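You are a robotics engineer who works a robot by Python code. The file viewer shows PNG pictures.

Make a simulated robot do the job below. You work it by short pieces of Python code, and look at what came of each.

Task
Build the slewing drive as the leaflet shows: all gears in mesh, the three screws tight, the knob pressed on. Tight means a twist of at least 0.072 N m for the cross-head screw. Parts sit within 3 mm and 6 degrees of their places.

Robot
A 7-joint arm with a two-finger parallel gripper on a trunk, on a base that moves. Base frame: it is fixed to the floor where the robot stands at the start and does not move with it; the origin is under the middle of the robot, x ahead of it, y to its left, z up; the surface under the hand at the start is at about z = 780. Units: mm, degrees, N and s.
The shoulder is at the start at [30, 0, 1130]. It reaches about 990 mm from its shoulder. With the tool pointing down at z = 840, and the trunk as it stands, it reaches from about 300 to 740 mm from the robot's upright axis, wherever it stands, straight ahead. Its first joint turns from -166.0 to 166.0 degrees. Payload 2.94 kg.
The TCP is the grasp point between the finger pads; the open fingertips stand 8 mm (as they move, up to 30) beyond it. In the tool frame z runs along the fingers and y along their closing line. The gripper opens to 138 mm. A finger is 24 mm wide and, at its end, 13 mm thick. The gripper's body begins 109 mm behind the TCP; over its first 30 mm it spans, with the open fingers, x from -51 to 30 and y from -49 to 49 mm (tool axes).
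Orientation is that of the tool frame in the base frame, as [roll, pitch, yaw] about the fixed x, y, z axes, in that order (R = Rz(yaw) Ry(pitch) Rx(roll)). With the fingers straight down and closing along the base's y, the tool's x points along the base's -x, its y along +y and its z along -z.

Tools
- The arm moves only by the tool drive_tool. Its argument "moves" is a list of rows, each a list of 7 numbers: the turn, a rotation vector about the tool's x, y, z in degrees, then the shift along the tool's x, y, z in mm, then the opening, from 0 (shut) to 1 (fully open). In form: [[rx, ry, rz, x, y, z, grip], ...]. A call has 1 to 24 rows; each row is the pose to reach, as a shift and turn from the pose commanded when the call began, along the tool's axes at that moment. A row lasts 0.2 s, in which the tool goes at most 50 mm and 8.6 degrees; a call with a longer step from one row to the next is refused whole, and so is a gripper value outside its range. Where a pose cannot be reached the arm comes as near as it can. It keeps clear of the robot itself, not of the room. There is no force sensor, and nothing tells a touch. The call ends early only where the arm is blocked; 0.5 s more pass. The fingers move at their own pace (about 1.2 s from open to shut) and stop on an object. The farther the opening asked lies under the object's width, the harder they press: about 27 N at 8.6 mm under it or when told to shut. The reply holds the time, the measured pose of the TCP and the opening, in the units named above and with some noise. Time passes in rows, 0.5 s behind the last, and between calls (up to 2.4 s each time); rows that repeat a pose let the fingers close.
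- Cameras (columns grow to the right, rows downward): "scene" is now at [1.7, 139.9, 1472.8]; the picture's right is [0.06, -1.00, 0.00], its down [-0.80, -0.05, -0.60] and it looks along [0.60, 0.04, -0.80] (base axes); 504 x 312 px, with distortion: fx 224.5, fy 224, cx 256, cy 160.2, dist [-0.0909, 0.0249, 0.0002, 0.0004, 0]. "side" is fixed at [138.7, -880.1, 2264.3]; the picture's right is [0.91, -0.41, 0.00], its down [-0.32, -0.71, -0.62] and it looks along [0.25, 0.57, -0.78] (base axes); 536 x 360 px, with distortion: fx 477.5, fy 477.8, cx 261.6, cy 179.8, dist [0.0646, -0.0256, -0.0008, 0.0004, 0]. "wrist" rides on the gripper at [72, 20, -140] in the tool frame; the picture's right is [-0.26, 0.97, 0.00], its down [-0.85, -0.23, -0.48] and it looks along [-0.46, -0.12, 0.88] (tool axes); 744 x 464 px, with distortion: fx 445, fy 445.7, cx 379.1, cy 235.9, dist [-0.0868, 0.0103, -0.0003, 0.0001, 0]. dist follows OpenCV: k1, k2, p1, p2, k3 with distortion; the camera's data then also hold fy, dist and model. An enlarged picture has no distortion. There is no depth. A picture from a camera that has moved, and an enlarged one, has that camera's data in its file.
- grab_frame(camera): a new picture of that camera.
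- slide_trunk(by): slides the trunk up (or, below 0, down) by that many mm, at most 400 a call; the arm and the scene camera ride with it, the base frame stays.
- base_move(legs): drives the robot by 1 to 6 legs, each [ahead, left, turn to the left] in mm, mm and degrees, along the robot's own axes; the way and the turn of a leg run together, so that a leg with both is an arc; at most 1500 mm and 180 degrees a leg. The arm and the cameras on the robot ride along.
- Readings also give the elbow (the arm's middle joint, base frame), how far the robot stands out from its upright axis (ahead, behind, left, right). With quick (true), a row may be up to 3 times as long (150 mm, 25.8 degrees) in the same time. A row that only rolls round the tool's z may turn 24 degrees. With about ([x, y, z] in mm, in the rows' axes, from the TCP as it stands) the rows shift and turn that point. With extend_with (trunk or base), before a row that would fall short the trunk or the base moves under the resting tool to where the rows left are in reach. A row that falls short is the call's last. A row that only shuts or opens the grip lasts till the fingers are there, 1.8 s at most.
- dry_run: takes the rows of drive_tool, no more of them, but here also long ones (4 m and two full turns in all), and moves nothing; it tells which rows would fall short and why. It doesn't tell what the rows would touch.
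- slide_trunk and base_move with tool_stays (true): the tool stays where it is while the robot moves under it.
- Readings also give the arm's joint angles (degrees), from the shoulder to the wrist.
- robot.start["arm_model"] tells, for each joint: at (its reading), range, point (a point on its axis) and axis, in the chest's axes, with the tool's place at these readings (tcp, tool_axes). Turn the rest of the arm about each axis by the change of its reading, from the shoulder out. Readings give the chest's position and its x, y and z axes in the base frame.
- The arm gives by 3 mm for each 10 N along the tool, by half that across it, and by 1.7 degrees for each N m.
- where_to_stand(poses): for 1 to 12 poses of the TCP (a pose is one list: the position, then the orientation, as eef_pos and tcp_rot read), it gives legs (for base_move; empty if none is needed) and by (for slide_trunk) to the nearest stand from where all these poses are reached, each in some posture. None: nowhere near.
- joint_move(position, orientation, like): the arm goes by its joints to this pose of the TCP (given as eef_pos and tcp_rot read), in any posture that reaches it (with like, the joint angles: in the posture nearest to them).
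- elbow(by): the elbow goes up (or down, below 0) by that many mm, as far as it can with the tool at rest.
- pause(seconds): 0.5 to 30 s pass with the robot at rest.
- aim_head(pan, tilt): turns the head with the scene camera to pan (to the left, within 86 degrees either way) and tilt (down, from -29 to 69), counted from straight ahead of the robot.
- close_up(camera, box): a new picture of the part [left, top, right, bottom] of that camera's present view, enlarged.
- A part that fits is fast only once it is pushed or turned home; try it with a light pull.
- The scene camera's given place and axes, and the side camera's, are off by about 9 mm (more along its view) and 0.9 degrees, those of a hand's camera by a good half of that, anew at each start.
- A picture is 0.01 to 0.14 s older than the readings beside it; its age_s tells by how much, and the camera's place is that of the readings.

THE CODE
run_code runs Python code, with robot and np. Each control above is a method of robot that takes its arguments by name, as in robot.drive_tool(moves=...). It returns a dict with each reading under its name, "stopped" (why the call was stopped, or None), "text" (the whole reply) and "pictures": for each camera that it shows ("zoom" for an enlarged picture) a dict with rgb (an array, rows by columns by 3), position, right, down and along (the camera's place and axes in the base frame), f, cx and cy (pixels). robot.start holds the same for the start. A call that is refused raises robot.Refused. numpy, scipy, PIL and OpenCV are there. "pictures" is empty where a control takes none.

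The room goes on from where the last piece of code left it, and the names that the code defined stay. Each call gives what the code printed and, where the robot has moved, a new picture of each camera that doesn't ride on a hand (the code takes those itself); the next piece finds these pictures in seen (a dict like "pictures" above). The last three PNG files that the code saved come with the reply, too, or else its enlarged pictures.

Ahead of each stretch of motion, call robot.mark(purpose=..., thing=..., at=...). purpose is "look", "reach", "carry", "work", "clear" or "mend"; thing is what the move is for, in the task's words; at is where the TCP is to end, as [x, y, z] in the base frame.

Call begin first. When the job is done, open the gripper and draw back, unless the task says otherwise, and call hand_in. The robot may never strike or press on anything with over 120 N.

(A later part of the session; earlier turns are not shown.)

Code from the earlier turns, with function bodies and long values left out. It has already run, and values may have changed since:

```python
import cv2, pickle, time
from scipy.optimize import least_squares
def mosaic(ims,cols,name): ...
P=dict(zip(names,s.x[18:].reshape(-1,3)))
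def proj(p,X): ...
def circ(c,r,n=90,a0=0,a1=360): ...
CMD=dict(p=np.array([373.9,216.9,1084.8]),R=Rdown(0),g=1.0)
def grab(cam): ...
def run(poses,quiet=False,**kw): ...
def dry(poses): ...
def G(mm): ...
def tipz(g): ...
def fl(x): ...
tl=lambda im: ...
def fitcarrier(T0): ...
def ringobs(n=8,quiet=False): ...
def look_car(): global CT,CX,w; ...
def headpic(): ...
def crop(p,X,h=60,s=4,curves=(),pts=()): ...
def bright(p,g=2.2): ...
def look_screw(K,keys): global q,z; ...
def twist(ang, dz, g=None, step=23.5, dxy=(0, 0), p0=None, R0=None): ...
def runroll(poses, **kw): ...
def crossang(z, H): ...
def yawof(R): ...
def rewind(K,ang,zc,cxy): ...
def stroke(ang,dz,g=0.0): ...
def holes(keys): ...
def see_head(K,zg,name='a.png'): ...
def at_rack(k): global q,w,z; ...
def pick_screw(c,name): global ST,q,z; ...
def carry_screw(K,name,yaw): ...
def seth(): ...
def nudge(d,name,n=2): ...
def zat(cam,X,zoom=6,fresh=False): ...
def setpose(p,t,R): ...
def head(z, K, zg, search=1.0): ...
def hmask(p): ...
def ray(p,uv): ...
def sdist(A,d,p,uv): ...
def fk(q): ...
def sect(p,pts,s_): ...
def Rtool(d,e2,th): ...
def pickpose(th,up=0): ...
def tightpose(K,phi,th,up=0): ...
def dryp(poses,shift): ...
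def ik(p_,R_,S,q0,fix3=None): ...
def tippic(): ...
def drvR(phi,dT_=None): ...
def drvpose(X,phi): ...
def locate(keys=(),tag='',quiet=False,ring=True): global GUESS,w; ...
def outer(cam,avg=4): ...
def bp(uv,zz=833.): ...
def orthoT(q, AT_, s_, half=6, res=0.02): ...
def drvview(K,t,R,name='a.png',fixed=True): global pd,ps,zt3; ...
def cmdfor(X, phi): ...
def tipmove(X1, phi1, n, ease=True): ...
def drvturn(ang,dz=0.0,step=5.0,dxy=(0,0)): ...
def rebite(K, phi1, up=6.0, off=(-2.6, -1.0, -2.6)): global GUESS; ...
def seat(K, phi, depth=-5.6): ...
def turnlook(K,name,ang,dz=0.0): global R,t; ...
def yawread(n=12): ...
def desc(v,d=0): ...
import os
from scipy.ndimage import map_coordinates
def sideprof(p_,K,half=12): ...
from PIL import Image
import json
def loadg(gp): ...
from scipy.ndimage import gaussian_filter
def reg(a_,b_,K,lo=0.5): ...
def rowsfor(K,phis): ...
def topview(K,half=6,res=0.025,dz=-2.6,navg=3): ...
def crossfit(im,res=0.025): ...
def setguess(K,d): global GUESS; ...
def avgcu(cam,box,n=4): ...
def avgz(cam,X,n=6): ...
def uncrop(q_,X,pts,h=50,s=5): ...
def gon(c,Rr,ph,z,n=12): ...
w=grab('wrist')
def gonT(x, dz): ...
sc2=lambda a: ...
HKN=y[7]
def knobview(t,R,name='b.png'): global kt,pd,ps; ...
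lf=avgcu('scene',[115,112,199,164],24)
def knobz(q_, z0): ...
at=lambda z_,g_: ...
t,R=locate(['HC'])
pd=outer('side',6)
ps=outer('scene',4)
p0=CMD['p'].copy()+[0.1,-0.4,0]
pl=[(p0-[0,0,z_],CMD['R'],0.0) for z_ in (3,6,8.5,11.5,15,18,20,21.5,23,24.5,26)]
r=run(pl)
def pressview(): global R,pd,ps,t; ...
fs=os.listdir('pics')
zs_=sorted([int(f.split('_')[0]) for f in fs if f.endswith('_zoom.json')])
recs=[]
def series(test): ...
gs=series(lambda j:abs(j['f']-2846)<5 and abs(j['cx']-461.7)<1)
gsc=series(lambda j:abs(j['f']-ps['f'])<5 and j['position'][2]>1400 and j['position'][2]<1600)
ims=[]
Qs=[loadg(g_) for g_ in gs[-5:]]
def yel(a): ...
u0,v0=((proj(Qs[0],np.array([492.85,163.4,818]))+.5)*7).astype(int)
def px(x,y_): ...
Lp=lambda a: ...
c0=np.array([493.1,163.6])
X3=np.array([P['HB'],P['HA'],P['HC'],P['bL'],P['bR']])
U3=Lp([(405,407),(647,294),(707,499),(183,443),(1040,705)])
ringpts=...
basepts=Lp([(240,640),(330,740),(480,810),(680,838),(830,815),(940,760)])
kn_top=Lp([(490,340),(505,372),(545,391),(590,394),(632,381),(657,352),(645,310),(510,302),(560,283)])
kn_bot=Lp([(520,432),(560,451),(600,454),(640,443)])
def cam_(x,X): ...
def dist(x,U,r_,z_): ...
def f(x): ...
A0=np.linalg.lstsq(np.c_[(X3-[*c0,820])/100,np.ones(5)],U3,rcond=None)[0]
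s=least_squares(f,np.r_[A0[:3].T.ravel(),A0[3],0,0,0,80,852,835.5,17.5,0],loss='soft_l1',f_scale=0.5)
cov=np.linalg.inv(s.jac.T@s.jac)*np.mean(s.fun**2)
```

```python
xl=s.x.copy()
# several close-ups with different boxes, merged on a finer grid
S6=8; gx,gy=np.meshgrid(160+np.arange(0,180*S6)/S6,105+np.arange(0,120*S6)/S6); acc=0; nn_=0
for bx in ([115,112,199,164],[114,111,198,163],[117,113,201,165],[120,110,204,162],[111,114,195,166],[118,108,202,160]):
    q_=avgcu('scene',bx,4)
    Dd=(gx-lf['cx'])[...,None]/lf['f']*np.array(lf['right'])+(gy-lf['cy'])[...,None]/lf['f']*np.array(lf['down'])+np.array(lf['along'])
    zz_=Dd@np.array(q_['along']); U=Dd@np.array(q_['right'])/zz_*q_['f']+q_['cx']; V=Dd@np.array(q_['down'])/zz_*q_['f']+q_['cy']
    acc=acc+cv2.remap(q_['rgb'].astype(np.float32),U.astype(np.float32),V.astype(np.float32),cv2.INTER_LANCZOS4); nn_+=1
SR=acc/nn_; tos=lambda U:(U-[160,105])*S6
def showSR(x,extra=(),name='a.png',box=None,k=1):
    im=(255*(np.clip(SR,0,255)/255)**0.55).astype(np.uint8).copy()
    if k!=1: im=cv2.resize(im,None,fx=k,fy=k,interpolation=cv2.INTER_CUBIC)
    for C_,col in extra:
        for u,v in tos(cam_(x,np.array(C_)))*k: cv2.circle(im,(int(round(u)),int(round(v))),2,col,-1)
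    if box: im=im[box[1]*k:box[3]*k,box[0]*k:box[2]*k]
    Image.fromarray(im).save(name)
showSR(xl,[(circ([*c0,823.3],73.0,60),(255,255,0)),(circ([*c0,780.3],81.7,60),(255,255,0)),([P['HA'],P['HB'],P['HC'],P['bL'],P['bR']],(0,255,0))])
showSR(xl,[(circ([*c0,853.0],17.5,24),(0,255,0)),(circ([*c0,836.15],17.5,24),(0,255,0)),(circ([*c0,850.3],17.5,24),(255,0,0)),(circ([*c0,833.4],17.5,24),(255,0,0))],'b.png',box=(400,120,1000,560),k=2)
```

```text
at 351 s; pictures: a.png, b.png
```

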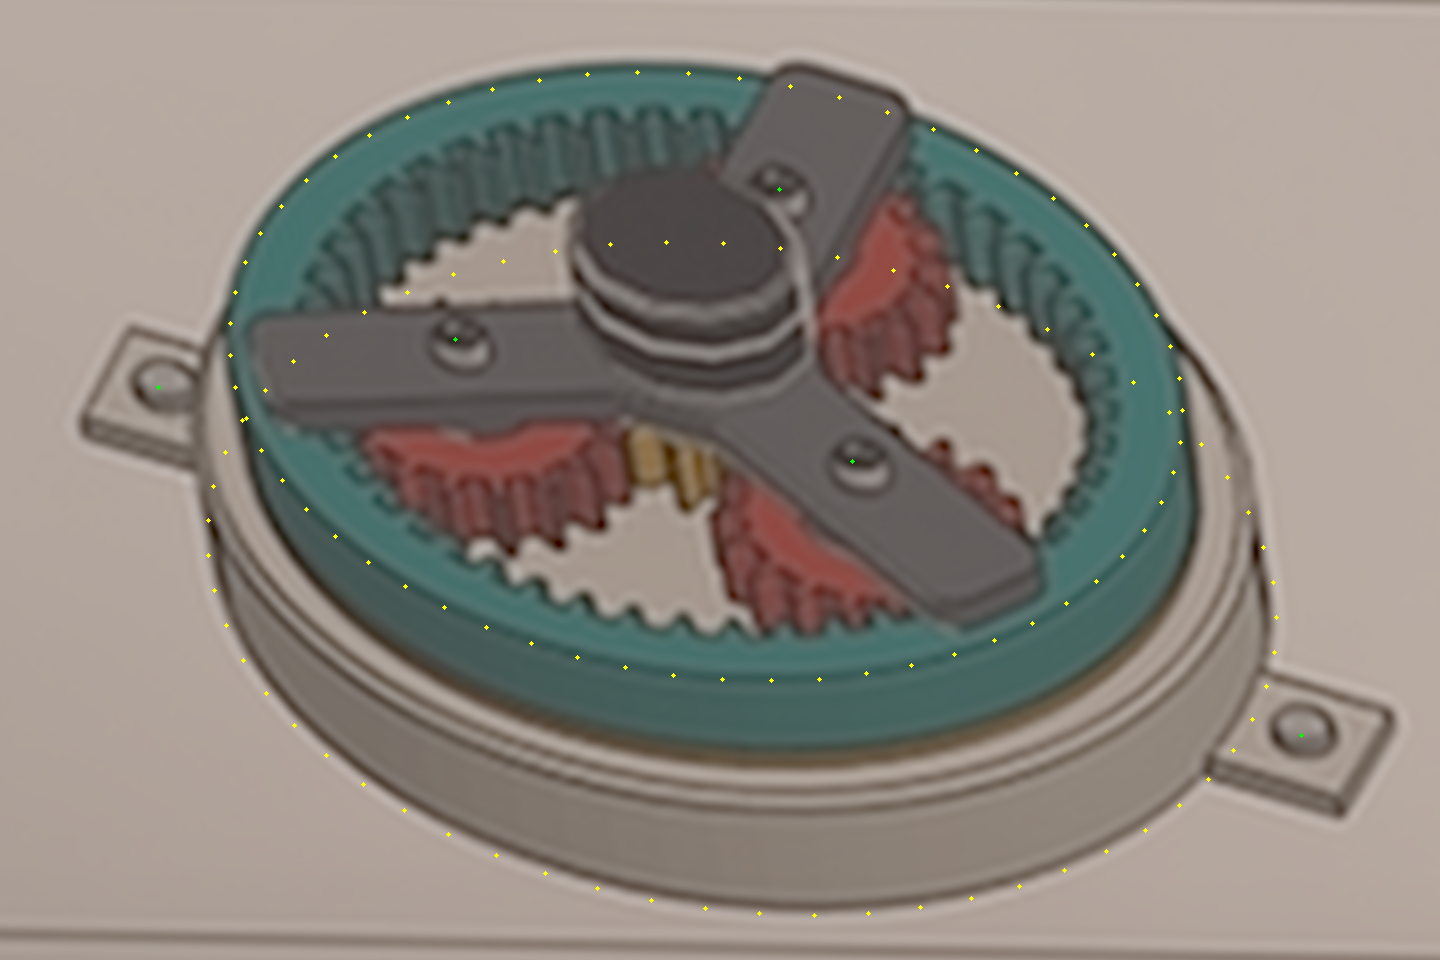

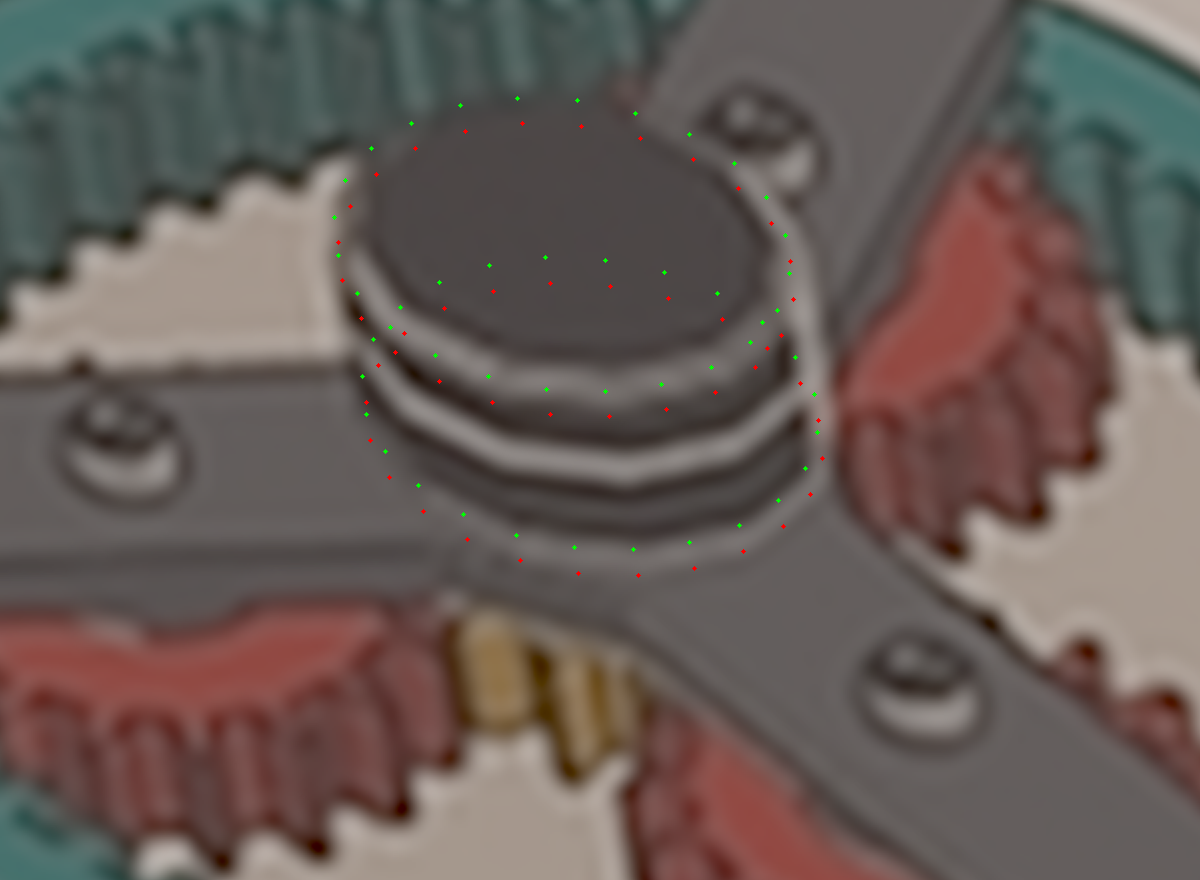

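```python
gS=np.log(np.clip(SR.mean(2),1,255))
def ridge(x,C_,sign,win=11):
    U=tos(cam_(x,np.array(C_))); T=np.gradient(U,axis=0); T/=np.linalg.norm(T,axis=1)[:,None]; Nn=np.c_[T[:,1],-T[:,0]]; s_=np.arange(-win,win+.1,0.5); out=[]
    for u,n_,t_ in zip(U,Nn,T):
        pr=np.mean([map_coordinates(gS,(u+s_[:,None]*n_+k*t_)[:,::-1].T,order=1) for k in (-5,0,5)],0)*sign; k=pr.argmax()
        if 0<k<len(s_)-1: out.append((u+s_[k]*n_)/S6+[160,105])
    return np.array(out)
def arc(r_,z_,a0,a1,n=20): a=np.radians(np.linspace(a0,a1,n)); return np.c_[c0[0]+r_*np.cos(a),c0[1]+r_*np.sin(a),np.full(n,z_)]
aa=np.arange(0,360,2.); Uc=cam_(xl,arc(73,823,0,358,180)); front=aa[Uc[:,1].argmax()]; print('front azimuth',front)
E={'ringF':ridge(xl,arc(73.3,823.3,front-60,front+25),-1,9),'ringF2':ridge(xl,arc(73.3,823.3,front+50,front+75,8),-1,9),'ringB':ridge(xl,np.r_[arc(74,823.3,front+185,front+255,16)],-1),'ringB2':ridge(xl,arc(74,823.3,front+105,front+135,8),-1),
   'base':ridge(xl,arc(80.5,780.3,front-70,front+38),-1),'kt':ridge(xl,arc(17.2,853,front-60,front+65),1,9),'kb':ridge(xl,arc(17.4,836,front-35,front+75),1,7)}
ring=np.vstack([E[k] for k in ('ringF','ringF2','ringB','ringB2')])
Ls=lambda a:np.array(a,float)/S6+[160,105]
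X4=np.array([[*P[k][:2],832.3] for k in ('HB','HA','HC')]+[P['bL']-[0,0,0.6],P['bR']-[0,0,0.6]]); U4=Ls([(463,344),(782,191),(861,465),(161,385),(1305,732)])
def f(x): return np.r_[2*(cam_(x,X4)-U4).ravel(),dist(x,ring,73.6+x[15],823.3),dist(x,E['base'],x[11],780.3),dist(x,E['kt'],x[14]-0.35,x[12]+0.35),dist(x,E['kb'],x[14],x[13]),x[8:11]/0.3,x[15]/2,(x[14]-17.35)/0.03]
s=least_squares(f,xl,loss='soft_l1',f_scale=0.3); cov=np.linalg.inv(s.jac.T@s.jac)*np.mean(s.fun**2)
print('base r, upper rim z, lower rim z, r, dr',s.x[11:],np.sqrt(np.diag(cov))[11:],np.sqrt(np.mean(s.fun**2)),s.x[8:11], s.fun[:10]/2)
im=(255*(np.clip(SR,0,255)/255)**0.55).astype(np.uint8).copy()
for k in E:
    for u,v in tos(E[k]): cv2.circle(im,(int(u),int(v)),2,(0,255,255),-1)
for u,v in tos(cam_(s.x,np.vstack([X4,arc(73.6+s.x[15],823.3,0,356,90)]))): cv2.circle(im,(int(u),int(v)),2,(255,255,0),-1)
Image.fromarray(im).save('a.png')
```

```text
front azimuth 222.0
base r, upper rim z, lower rim z, r, dr [ 79.764 852.01  834.324  17.35   -0.327] [0.213 0.182 0.134 0.005 0.227] 0.15928596841142412 [-0.013 -0.017  0.006] [-0.288 -0.055 -0.115  0.481 -0.264  0.091 -0.029  0.015 -0.018 -0.091]
at 351 s; pictures: a.png
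```

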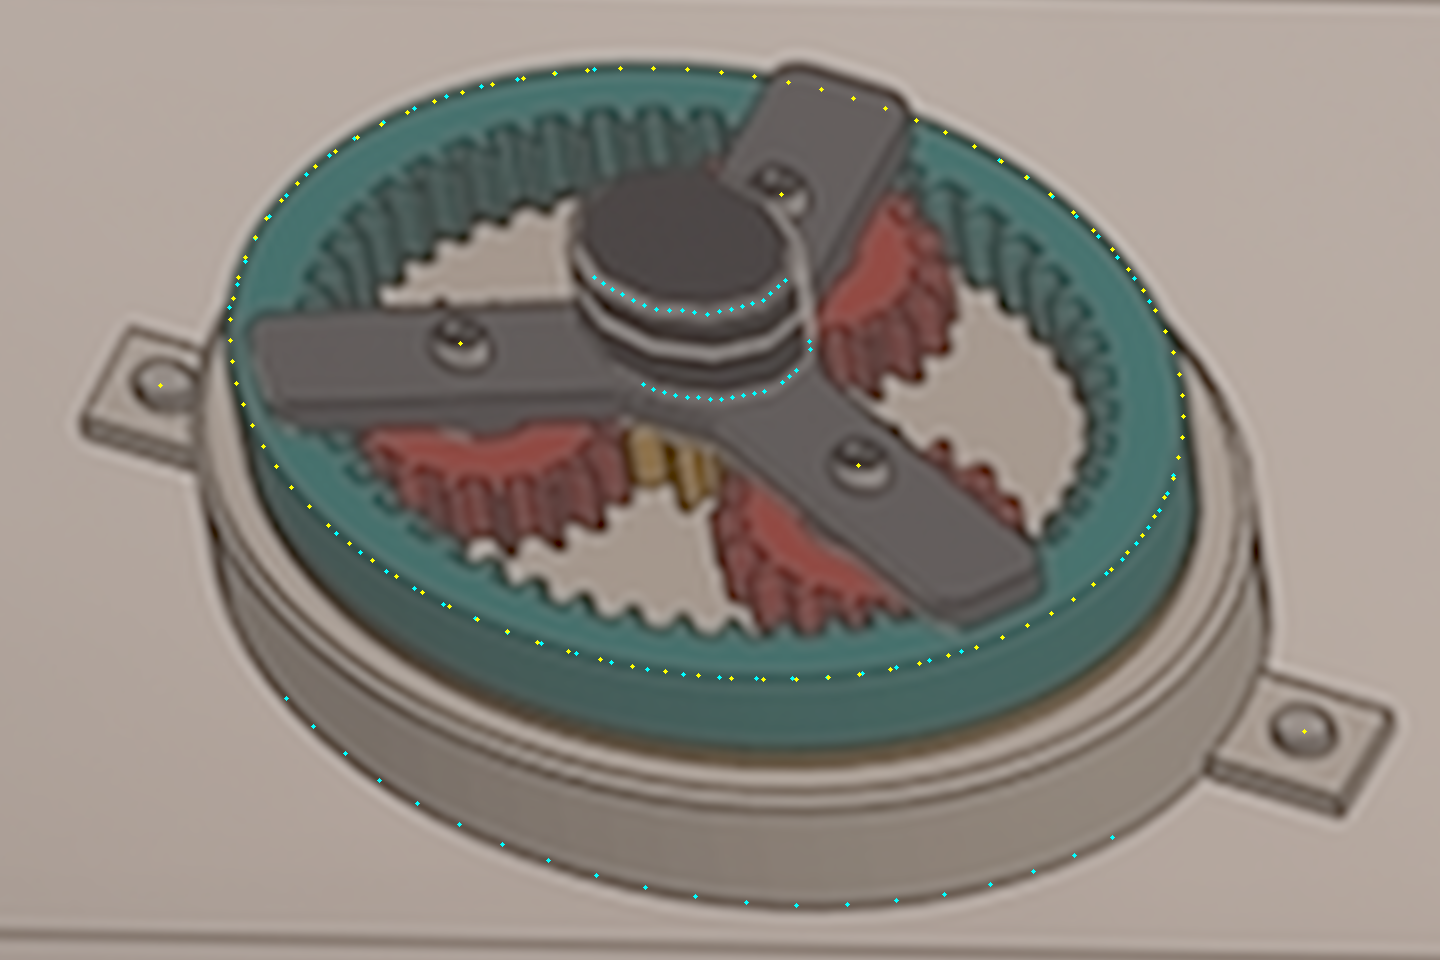

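```python
p0=CMD['p'].copy(); end=p0+[0,0,150]
pl=[(p0+[0,0,z_],CMD['R'],g_) for z_,g_ in ((6,0),(15,0),(28,0),(48,0),(76,0),(104,G(80)),(128,G(80)),(143,G(80)),(150,G(80)))]
print(dry(pl))
robot.mark(purpose='clear',thing='knob (let go, draw back)',at=fl(end))
r=run(pl)
GUESS=np.array([-1.5,-1.2,-2.7]); t,R=locate(['HA','HB','HC'])
fz=zat('wrist',[493,163.6,825],2.6); grab('side'); grab('scene'); pd=outer('side',6)
print('knob bottom z',knobz(pd,835.5))
Image.fromarray(cv2.resize(bright(fz,1.4)['rgb'],None,fx=1.9,fy=1.9,interpolation=cv2.INTER_CUBIC)).save('a.png')
mosaic([crop(bright(pd,1.5),P['hub']-[0,0,20],150,3),cv2.resize(w['rgb'],None,fx=1,fy=1)],2,'b.png')
```

```text
every row is in reach
t 353.1 rows 9 cmd [ 494.304  164.911 1015.5  ] err [-1.604 -0.811 -3.3  ] [ 0.085 -0.165  0.101] grip 79.4 q [-61.9, 8.4, -31.6, 122.4, 6.2, 50.2, -19.7] chest z 1128.3 
loc cost 0.9 ['HA', 'HB', 'HC'] off [-1.685 -1.29  -3.801] [ 0.061 -0.266  0.099]
knob bottom z 835.05
at 353 s; pictures: scene, side, a.png, b.png
```

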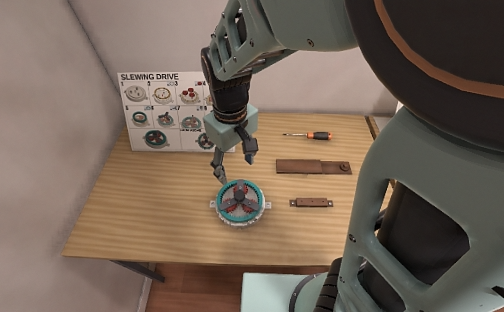

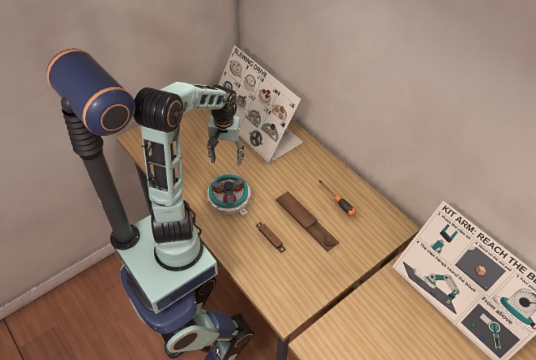

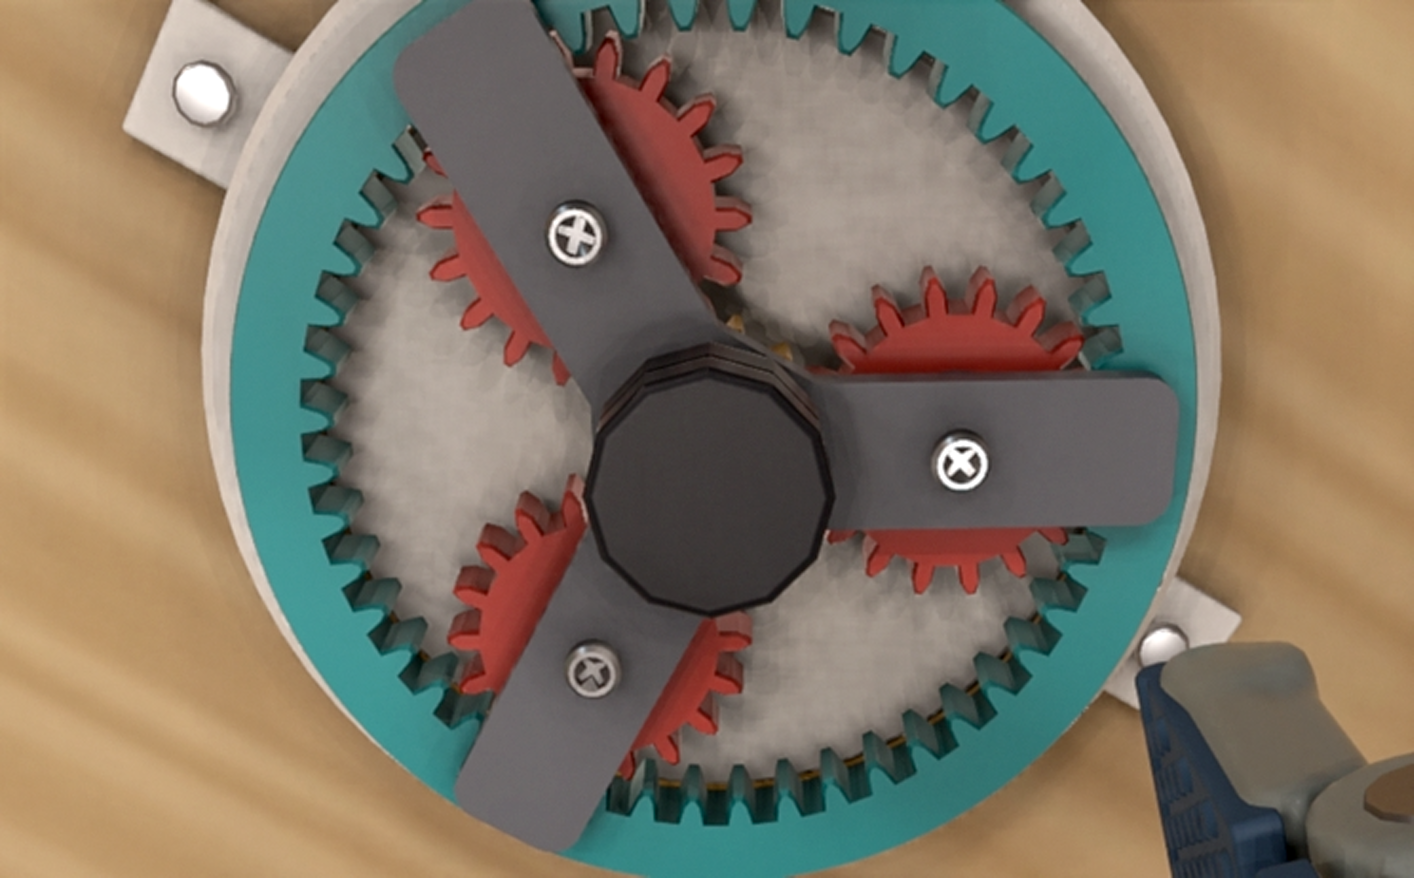

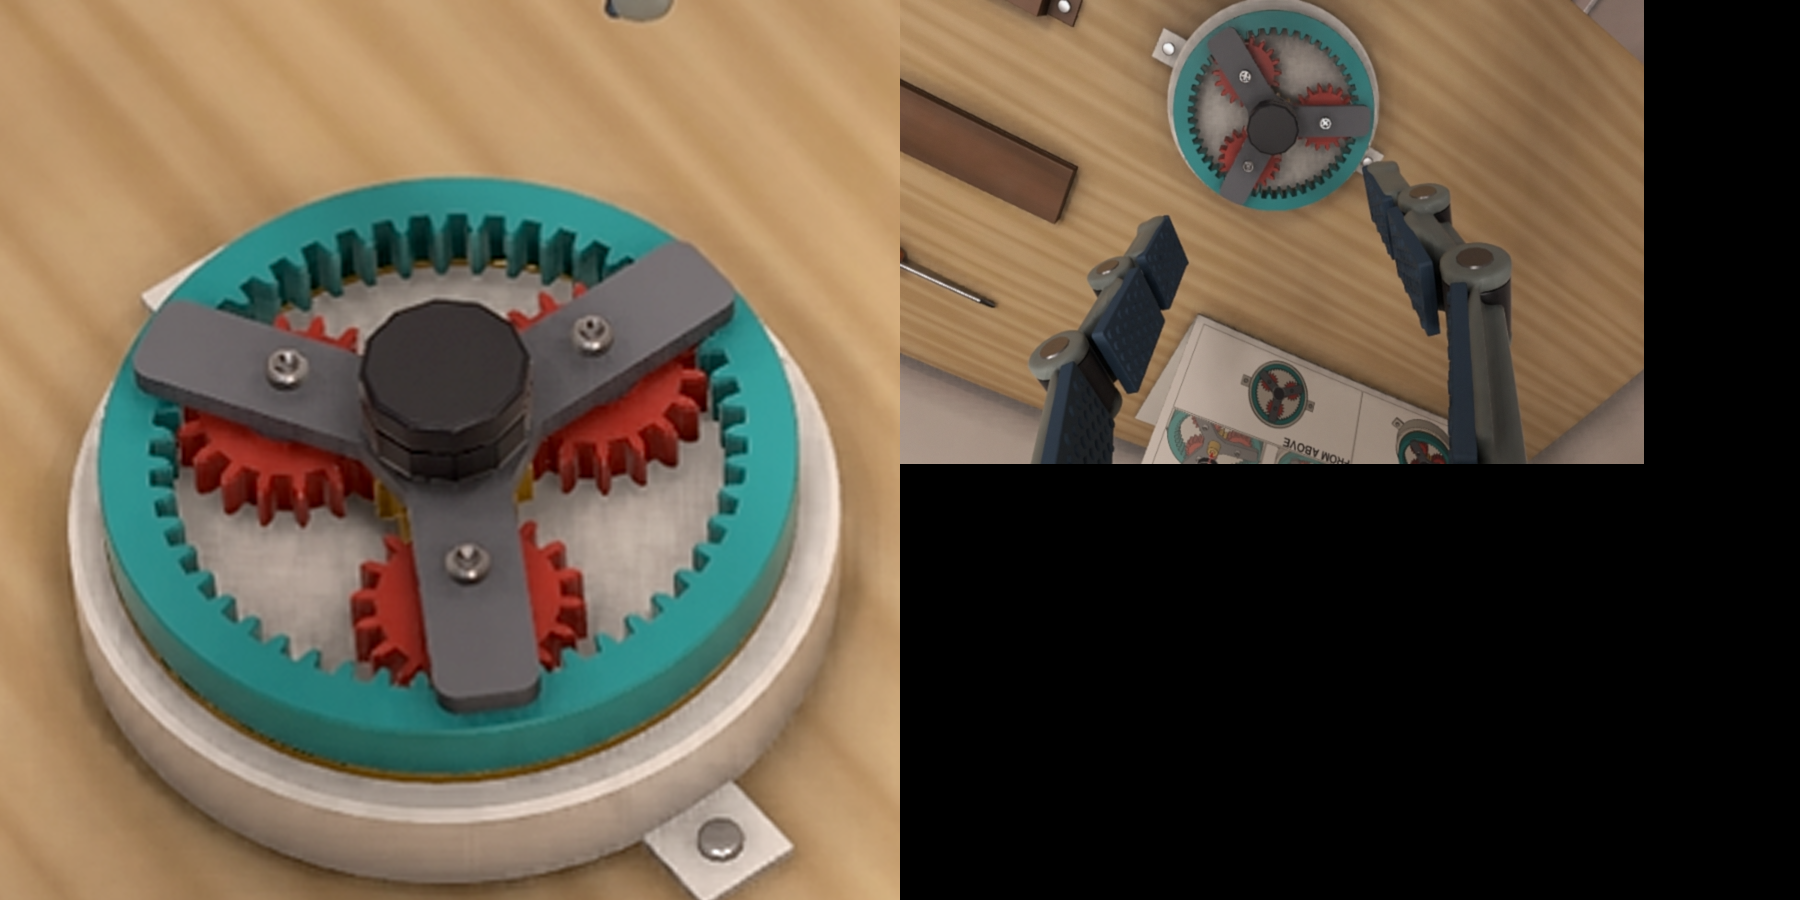

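```python
ims=[topview(K) for K in 'ABC']; print([(K,float(crossfit(i)[1])) for K,i in zip('ABC',ims)],'left by the driver at A 71, B 84, C 20'); mosaic(ims,3,'a.png')
```

```text
[('A', 76.5), ('B', 88.5), ('C', 25.5)] left by the driver at A 71, B 84, C 20
at 353 s; pictures: a.png
```

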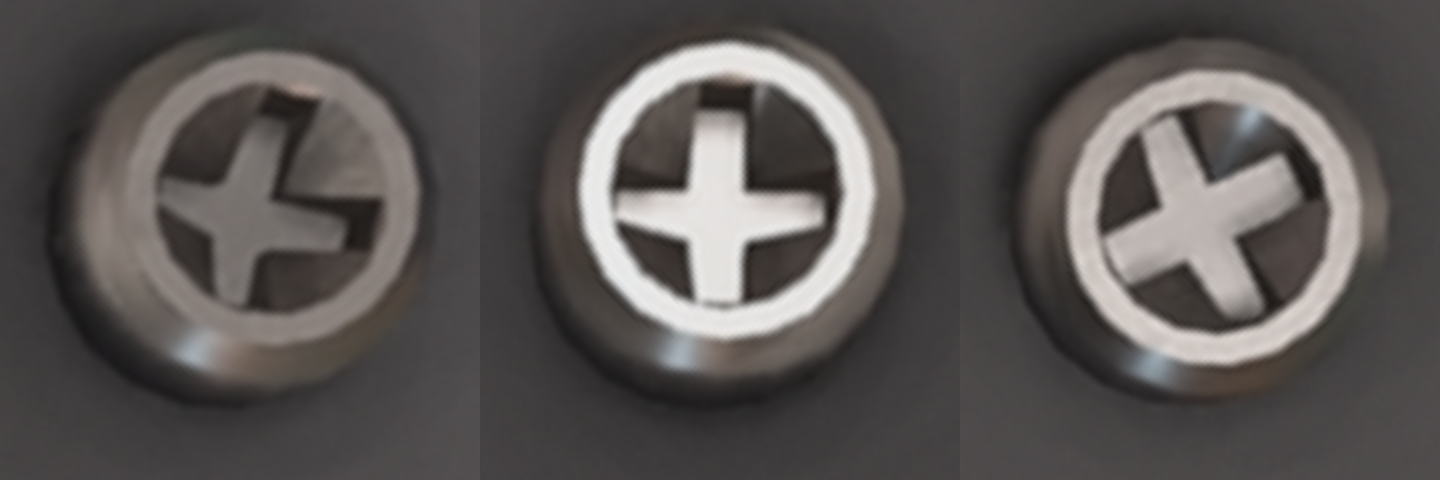

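Request:
hand_in()

```text
Handed in.
```

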